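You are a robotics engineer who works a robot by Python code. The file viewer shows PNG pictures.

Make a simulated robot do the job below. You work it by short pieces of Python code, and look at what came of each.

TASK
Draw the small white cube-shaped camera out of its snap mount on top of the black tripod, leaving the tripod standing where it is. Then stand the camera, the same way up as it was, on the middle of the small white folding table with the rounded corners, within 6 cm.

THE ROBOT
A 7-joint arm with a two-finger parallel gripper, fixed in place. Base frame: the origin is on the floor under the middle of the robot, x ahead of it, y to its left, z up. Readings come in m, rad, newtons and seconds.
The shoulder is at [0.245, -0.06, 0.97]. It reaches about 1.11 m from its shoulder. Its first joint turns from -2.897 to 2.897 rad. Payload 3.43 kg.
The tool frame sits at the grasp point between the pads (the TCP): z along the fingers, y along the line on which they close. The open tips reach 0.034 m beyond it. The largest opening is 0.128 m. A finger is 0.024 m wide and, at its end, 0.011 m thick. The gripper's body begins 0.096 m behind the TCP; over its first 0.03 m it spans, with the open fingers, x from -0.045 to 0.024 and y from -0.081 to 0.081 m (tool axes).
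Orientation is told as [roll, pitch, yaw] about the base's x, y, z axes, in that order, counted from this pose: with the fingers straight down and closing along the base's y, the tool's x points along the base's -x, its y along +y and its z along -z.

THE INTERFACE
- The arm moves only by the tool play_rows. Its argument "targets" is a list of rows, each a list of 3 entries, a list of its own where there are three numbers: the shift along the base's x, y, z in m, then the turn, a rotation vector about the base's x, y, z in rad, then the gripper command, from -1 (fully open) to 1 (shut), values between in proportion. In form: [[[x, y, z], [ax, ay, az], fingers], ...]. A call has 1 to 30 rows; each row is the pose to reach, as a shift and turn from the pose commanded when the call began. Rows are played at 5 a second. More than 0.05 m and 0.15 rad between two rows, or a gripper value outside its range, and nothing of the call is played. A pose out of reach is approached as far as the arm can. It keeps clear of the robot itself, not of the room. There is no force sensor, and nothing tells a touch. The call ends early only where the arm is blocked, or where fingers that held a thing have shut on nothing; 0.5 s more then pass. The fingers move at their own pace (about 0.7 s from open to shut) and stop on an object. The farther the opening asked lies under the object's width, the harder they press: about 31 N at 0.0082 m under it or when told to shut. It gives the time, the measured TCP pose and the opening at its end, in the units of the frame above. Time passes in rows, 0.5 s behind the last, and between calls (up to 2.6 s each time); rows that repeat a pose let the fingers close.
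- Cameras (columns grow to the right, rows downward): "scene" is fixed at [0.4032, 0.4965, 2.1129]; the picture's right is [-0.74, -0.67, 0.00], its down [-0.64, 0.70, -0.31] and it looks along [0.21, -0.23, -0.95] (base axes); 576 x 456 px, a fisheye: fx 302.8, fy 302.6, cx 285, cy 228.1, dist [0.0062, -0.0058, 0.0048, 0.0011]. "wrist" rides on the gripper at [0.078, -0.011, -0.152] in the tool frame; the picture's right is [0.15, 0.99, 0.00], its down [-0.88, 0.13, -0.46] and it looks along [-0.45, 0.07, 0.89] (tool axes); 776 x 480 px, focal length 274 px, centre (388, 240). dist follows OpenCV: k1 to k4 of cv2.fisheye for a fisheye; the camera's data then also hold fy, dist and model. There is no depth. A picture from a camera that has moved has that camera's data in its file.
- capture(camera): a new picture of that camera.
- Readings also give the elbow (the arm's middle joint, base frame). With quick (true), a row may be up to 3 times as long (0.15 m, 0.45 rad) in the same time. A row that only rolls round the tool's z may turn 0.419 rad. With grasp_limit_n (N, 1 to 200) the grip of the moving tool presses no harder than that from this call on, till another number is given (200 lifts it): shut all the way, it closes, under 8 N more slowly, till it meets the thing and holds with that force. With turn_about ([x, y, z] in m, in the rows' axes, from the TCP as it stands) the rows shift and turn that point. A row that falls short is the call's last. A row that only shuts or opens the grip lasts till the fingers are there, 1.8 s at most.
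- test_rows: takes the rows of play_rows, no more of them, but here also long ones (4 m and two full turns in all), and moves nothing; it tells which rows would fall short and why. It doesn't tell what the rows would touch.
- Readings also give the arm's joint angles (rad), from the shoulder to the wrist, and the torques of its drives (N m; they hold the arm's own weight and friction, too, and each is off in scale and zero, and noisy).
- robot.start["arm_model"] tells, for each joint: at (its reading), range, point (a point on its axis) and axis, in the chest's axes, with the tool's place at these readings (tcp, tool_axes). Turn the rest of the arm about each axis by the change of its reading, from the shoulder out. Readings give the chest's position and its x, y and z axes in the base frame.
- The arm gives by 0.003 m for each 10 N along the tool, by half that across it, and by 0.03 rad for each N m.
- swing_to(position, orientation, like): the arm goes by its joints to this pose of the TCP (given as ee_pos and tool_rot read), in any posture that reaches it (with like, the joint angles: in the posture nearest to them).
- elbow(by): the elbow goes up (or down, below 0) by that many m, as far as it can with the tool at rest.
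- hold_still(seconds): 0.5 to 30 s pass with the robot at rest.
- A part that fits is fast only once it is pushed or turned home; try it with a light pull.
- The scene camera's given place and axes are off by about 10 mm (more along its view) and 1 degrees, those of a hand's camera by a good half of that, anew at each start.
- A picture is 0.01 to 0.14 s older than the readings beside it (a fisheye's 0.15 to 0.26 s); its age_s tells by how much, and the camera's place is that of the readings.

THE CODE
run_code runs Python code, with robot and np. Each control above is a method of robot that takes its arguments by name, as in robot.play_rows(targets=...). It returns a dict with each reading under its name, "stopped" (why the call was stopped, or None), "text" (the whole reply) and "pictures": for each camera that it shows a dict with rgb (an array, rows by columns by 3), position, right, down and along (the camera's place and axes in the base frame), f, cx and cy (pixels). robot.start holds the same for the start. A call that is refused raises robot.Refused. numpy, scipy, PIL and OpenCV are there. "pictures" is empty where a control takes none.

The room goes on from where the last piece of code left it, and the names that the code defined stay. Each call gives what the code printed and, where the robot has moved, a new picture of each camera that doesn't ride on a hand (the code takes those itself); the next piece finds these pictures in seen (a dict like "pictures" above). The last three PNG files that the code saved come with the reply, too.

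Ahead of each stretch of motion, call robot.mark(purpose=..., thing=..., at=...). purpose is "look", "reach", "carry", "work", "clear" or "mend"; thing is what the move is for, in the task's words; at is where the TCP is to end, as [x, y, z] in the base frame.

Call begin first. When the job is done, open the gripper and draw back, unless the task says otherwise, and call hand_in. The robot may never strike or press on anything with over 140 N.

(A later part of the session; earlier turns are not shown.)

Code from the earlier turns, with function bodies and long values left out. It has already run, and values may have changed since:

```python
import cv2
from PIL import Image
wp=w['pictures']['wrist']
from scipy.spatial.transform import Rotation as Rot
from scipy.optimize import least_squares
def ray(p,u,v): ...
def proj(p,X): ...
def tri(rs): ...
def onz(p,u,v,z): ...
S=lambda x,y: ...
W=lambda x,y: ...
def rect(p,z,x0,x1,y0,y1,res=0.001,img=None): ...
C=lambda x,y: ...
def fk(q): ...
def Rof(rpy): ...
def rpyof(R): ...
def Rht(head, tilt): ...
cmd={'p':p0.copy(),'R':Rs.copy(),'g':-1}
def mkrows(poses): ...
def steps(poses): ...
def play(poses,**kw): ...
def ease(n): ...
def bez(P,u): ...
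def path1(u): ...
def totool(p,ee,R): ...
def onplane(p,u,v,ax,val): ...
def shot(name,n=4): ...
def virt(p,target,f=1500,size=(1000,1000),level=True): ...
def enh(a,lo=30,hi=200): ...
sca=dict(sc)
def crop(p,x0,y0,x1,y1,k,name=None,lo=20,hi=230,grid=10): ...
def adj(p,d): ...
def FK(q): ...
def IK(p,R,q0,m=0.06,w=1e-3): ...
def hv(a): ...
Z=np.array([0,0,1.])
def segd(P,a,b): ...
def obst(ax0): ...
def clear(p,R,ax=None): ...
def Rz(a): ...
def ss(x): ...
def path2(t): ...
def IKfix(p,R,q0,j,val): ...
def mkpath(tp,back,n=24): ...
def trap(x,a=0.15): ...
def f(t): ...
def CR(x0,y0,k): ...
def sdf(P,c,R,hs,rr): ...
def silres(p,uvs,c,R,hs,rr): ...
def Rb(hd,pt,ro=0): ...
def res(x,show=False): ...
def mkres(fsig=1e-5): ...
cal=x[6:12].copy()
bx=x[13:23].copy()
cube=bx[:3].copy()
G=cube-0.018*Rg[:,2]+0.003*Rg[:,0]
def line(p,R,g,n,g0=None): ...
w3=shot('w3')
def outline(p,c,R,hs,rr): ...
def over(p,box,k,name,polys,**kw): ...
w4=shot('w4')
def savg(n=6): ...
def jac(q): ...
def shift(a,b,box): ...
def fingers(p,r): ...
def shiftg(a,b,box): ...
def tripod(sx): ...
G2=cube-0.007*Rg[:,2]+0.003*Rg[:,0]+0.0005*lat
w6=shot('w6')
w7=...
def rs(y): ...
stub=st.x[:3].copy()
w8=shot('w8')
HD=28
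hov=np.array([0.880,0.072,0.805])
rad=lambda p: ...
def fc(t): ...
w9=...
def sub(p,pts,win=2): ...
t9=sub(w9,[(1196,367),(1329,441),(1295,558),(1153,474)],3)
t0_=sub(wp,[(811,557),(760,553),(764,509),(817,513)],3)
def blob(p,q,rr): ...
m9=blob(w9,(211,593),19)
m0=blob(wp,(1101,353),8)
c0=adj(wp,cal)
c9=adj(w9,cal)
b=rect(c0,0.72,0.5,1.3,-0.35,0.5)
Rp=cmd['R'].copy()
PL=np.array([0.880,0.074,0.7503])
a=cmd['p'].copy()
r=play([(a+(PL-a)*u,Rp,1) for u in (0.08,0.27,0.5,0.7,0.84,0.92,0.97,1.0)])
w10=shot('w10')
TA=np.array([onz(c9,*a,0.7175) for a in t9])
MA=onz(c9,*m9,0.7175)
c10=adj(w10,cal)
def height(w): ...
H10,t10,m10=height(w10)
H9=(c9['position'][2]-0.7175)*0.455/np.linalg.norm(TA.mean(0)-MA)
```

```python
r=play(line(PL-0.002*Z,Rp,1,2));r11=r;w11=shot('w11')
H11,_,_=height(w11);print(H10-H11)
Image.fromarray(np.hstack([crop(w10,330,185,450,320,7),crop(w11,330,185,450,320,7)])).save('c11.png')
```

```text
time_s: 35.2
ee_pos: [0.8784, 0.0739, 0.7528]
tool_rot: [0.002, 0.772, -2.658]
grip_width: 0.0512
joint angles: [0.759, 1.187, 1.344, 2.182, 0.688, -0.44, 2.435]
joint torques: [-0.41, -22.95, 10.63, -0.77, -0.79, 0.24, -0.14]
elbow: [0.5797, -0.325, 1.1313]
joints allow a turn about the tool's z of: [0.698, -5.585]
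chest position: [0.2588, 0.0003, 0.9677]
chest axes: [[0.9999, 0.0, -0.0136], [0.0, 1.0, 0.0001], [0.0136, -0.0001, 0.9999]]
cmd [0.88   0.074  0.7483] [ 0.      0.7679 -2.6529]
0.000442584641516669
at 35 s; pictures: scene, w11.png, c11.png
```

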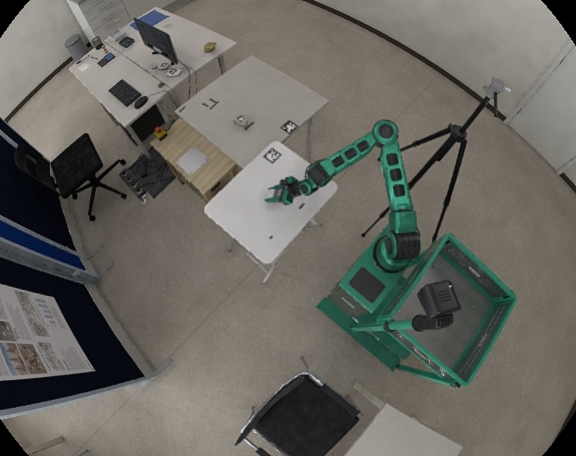

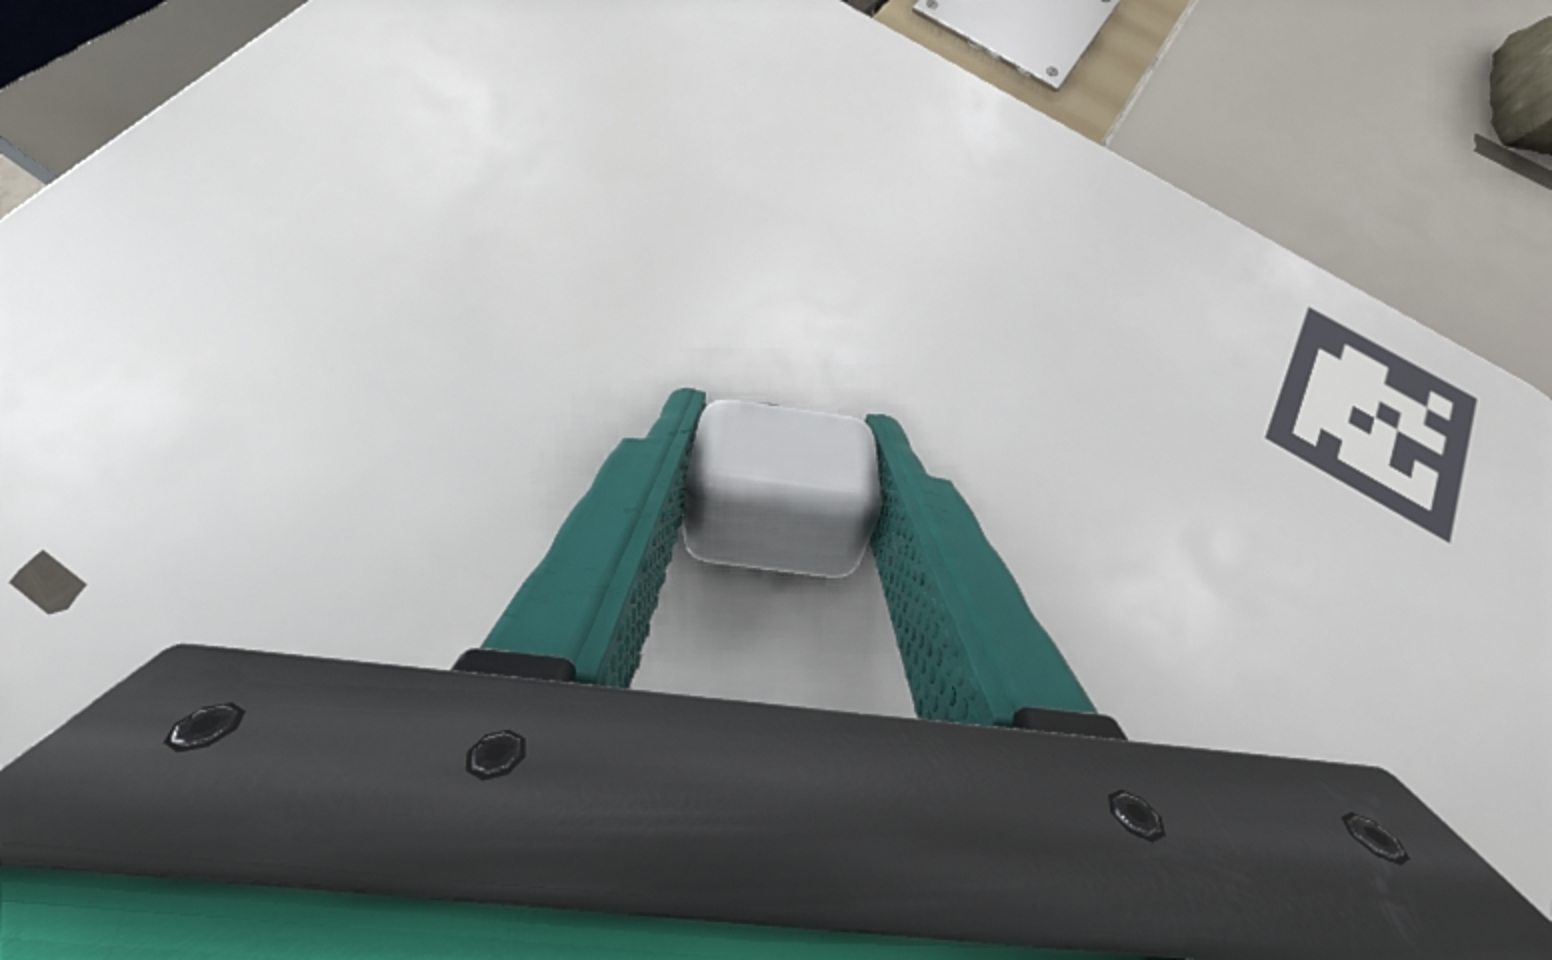

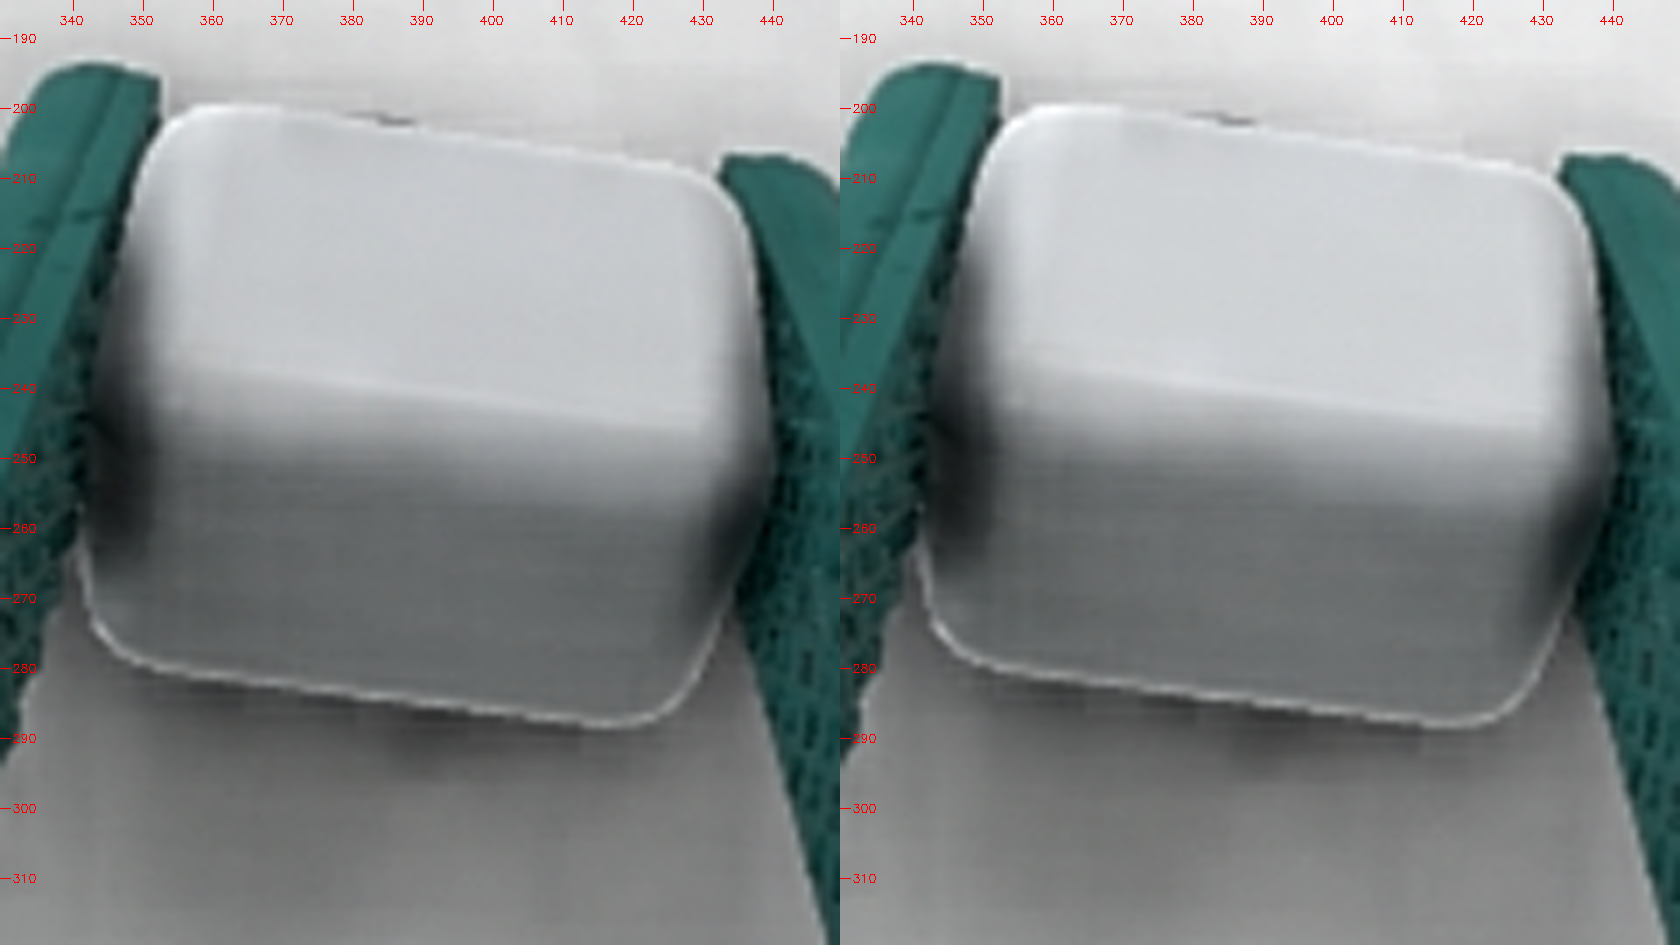

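```python
robot.mark(purpose='clear',thing='small white cube-shaped camera',at=PL.tolist())
P_=PL-0.0004*Z
r=play([(P_,Rp,0.3),(P_,Rp,0.16),(P_,Rp,-0.05),(P_,Rp,-0.3)]);r12=r;w12=shot('w12')
h2=hv(HD)
Rw=Rot.from_rotvec([0,0,np.radians(HD+65)]).as_matrix()
c6_=adj(w6,cal);c12=adj(w12,cal)
M=lambda c:np.array([c['right'],c['down'],c['along']]).T
T_=M(c12)@M(c6_).T;cube2=c12['position']+T_@(cube-c6_['position']);Rb2=T_@Rb(*bx[3:6])
over(w12,(310,160,470,320),7,'c12.png',[outline(c12,cube2,Rb2,bx[6:9],bx[9])])
```

```text
time_s: 36.2
ee_pos: [0.8781, 0.0746, 0.753]
tool_rot: [0.001, 0.769, -2.657]
grip_width: 0.083
joint angles: [0.757, 1.185, 1.344, 2.18, 0.691, -0.436, 2.438]
joint torques: [-0.75, -23.81, 11.79, -1.64, -1.26, -0.13, -0.13]
elbow: [0.5832, -0.322, 1.1331]
joints allow a turn about the tool's z of: [0.698, -5.585]
chest position: [0.2588, 0.0004, 0.9677]
chest axes: [[0.9999, 0.0, -0.0136], [0.0, 1.0, 0.0001], [0.0136, -0.0001, 0.9999]]
cmd [0.88   0.074  0.7499] [ 0.      0.7679 -2.6529]
at 36 s; pictures: scene, w12.png, c12.png
```

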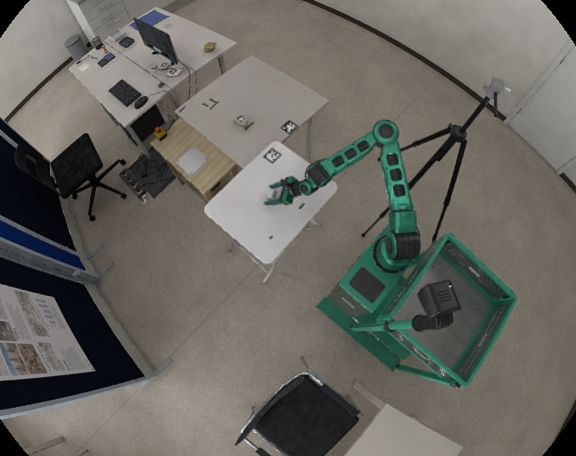

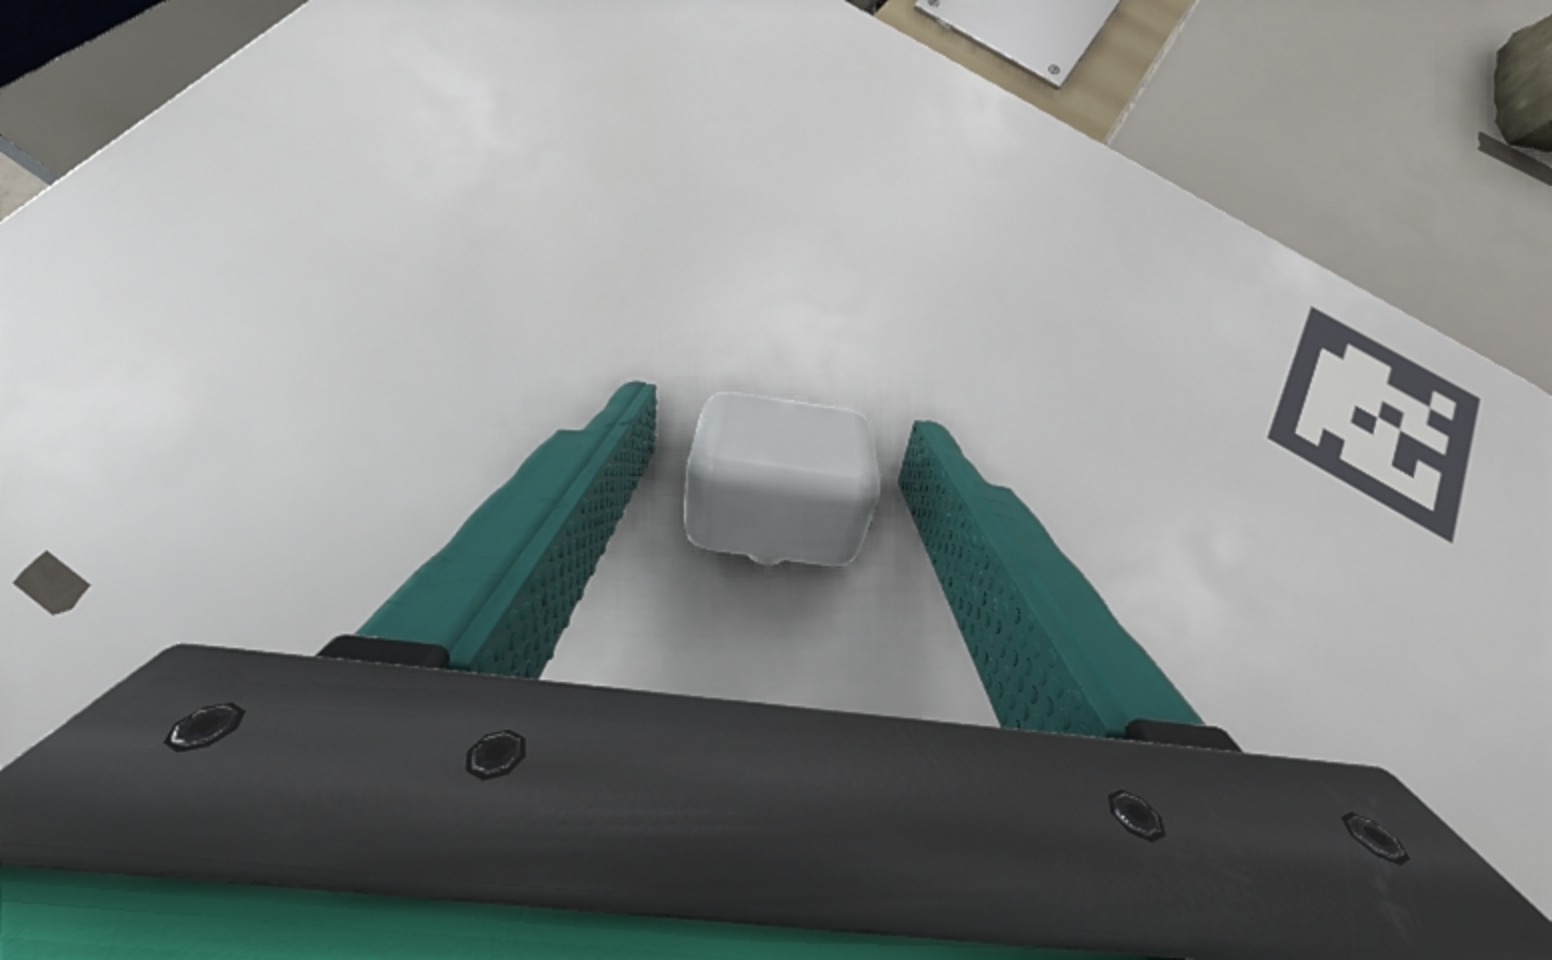

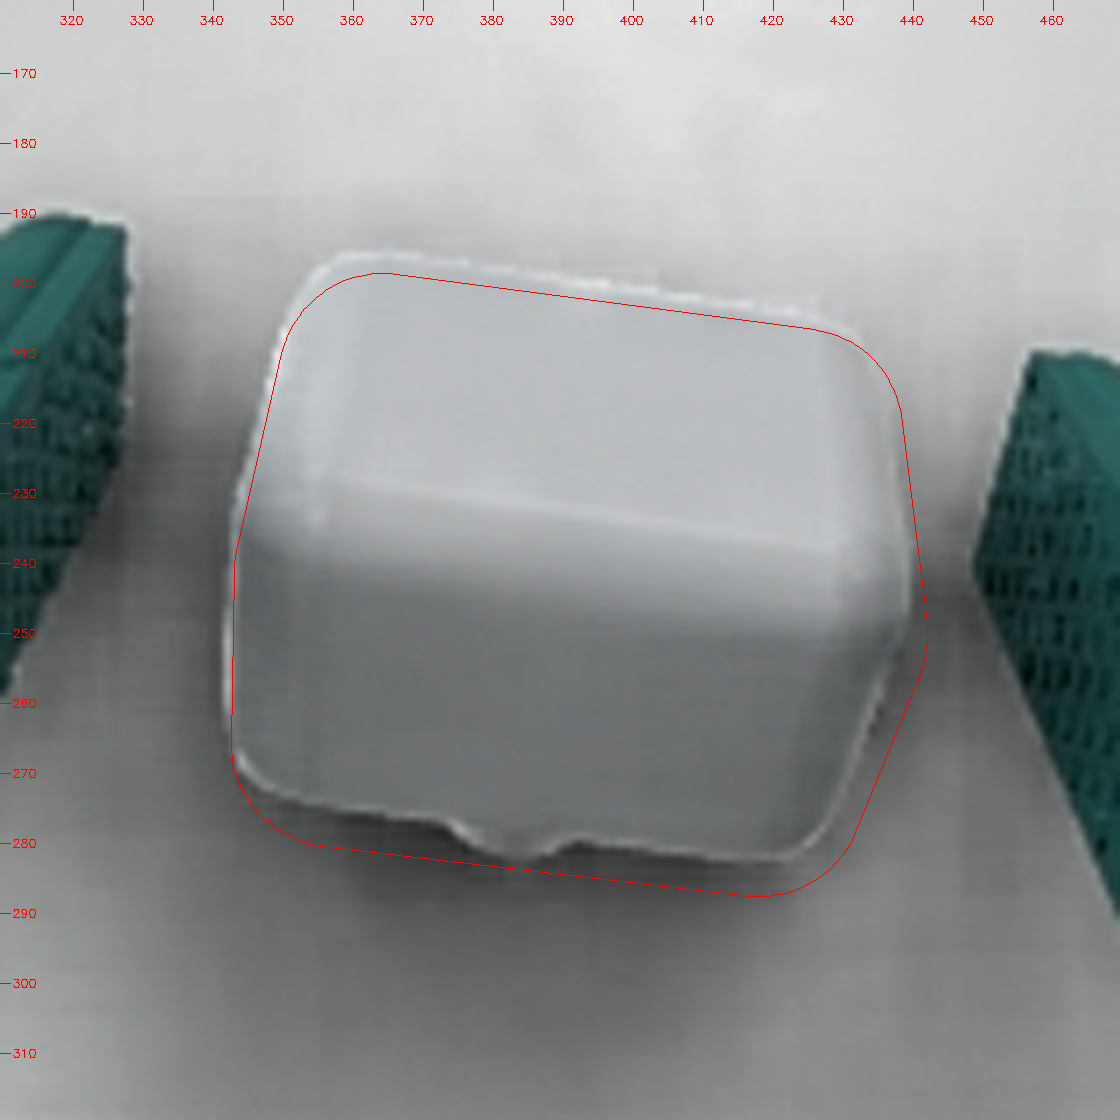

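```python
w12b=shot('w12b');d_=shiftg(w12,w12b,(335,190,445,290));print('drift px',d_)
if np.abs(d_).max()<1.5:
    OUT=P_-0.12*Rp[:,2]+0.05*Z
    robot.mark(purpose='clear',thing='small white cube-shaped camera',at=OUT.tolist())
    ps=line(OUT,Rp,-1,8);print(robot.test_rows(targets=mkrows(ps))['text'])
    r=play(ps);w13=shot('w13');s13=savg();tripod(s13)
    print('table shift px',shiftg(sca,s13,(262,146,283,166)),shiftg(sca,s13,(255,230,285,285)))
    c13=adj(w13,cal)
    A3=CR(310,160,7)
    pts=[A3(*q) for q in[(360,250),(560,271),(810,306),(875,350),(897,450),(912,580),(880,700),(840,815),(790,861),(660,850),(400,818),(290,801),(235,760),(223,660),(235,500),(262,400),(292,300)]]
    f=lambda y:np.r_[silres(c12,pts,y[:3],Rb(*y[3:6]),bx[6:9],bx[9]),y[5]/0.02]
    y=least_squares(f,np.r_[cube2,np.radians(HD),0.58,0],x_scale='jac').x;print('pose',y[:3],np.degrees(y[3:]),'off middle',np.linalg.norm(y[:2]-[0.883,0.077]))
    u,v=proj(c13,y[:3]).astype(int)
    over(w13,(u-50,v-50,u+50,v+50),9,'c13.png',[outline(c13,y[:3],Rb(*y[3:6]),bx[6:9],bx[9])])
    Image.fromarray(np.hstack([crop(sca,190,50,540,300,2,grid=50),crop(s13,190,50,540,300,2,grid=50)])).save('s13.png')
```

```text
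drift px [ 0.   -0.01]
every row is in reach
time_s: 38.3
ee_pos: [0.8043, 0.036, 0.8871]
tool_rot: [0.002, 0.766, -2.655]
grip_width: 0.1258
joint angles: [1.037, 0.909, 1.646, 2.36, 0.705, -0.18, 2.62]
joint torques: [-0.02, -18.84, 11.47, -5.9, -1.21, -0.76, -0.02]
elbow: [0.4651, -0.3464, 1.2513]
joints allow a turn about the tool's z of: [0.349, -5.585]
chest position: [0.2588, 0.0003, 0.9677]
chest axes: [[0.9999, 0.0, -0.0137], [0.0, 1.0, 0.0001], [0.0137, -0.0001, 0.9999]]
cmd [0.8064 0.0349 0.8862] [ 0.      0.7679 -2.6529]
footA ?; footB [-0.02  0.02]; hub [ 0.04 -0.03]; knob ?; 
table shift px [-0.01  0.01] [-0.04  0.06]
pose [0.884  0.078  0.7422] [26.9993 30.9767 -0.2631] off middle 0.0014105734536406986
at 38 s; pictures: scene, w13.png, c13.png, s13.png
```

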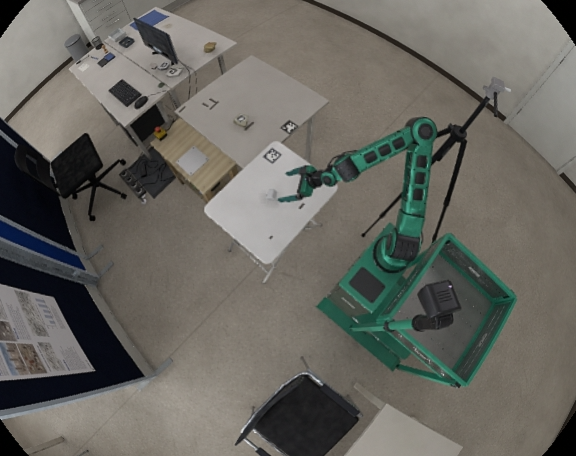

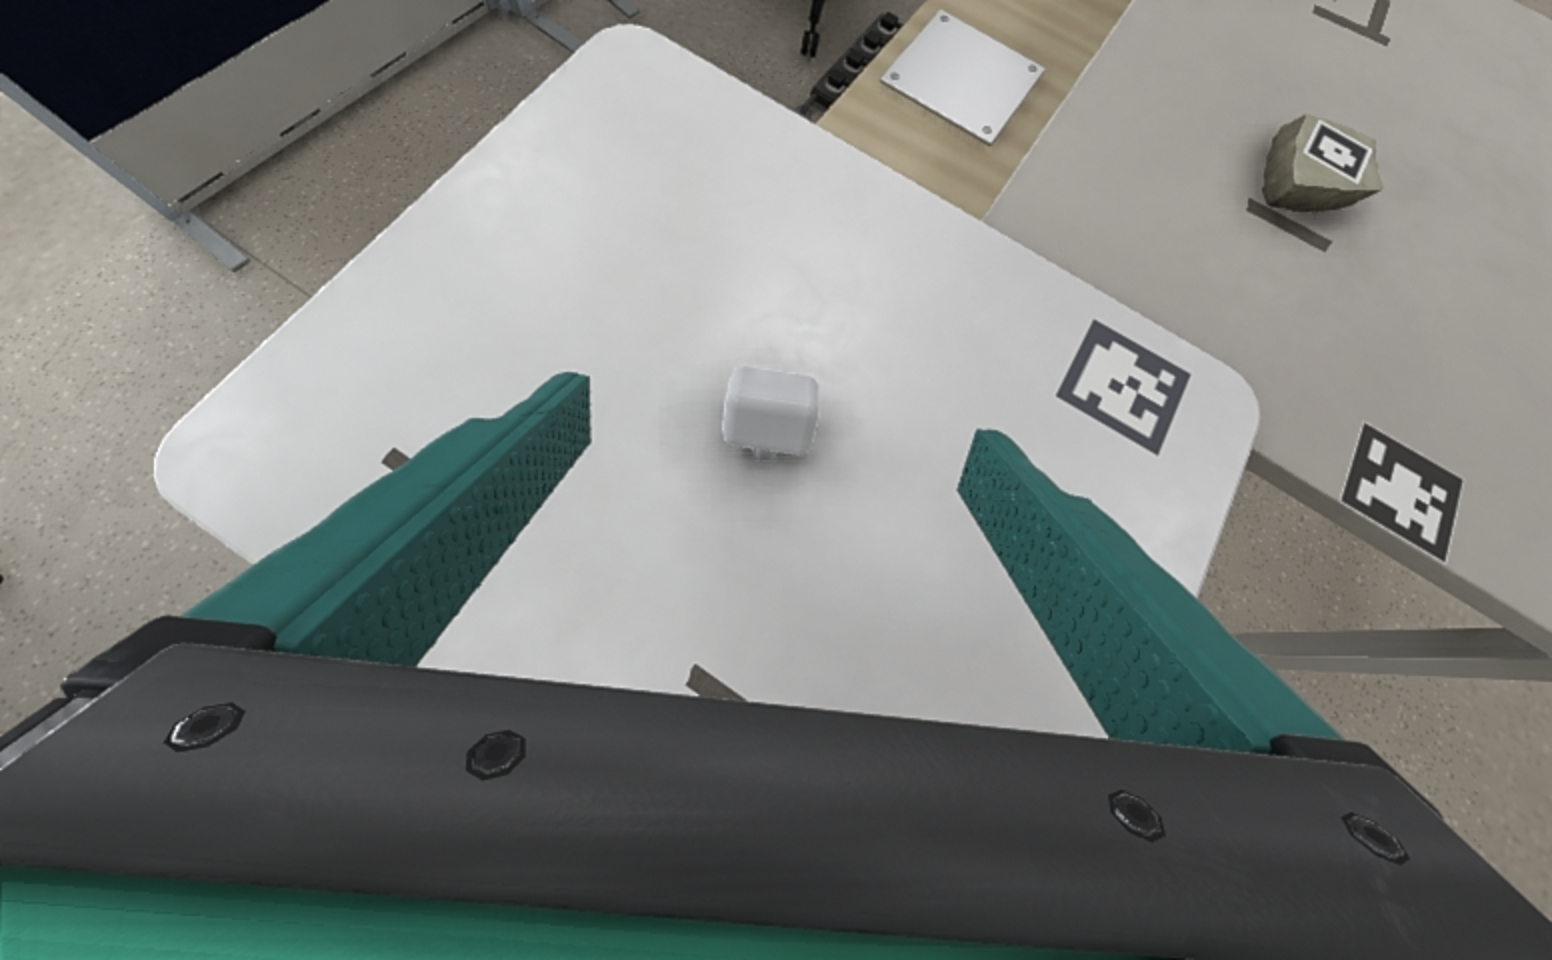

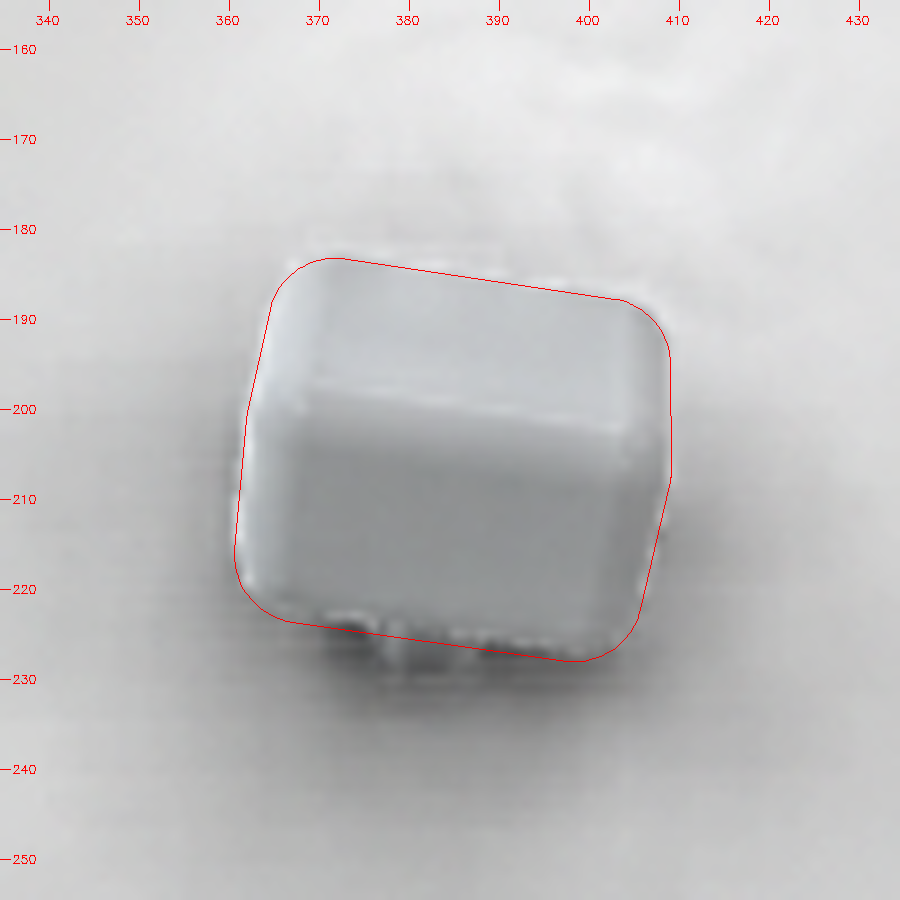

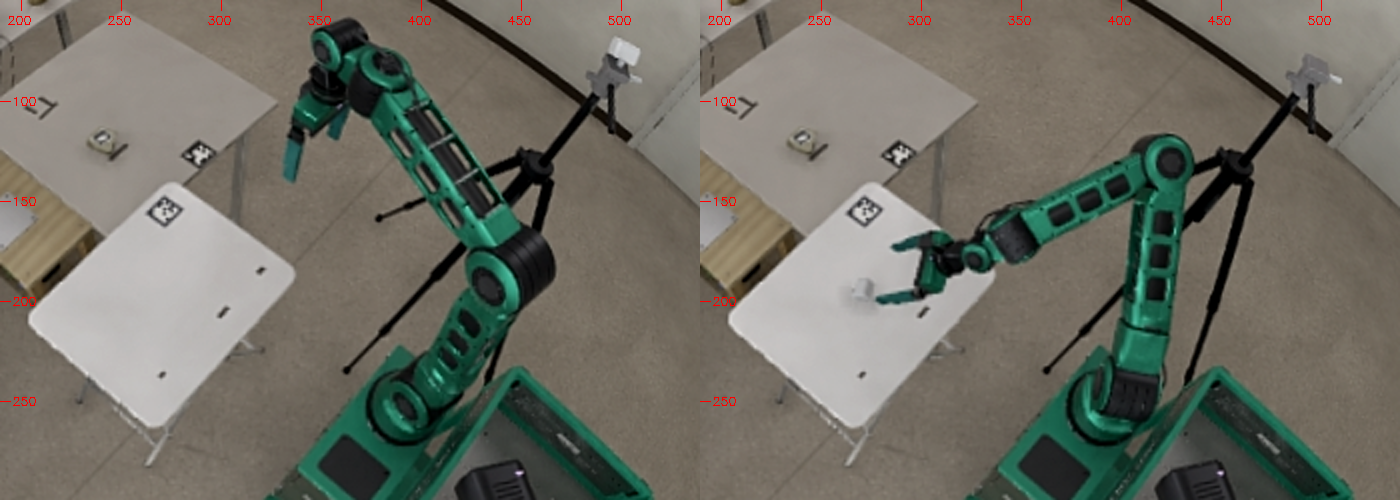

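Request:
hand_in()

```text
Handed in.
```

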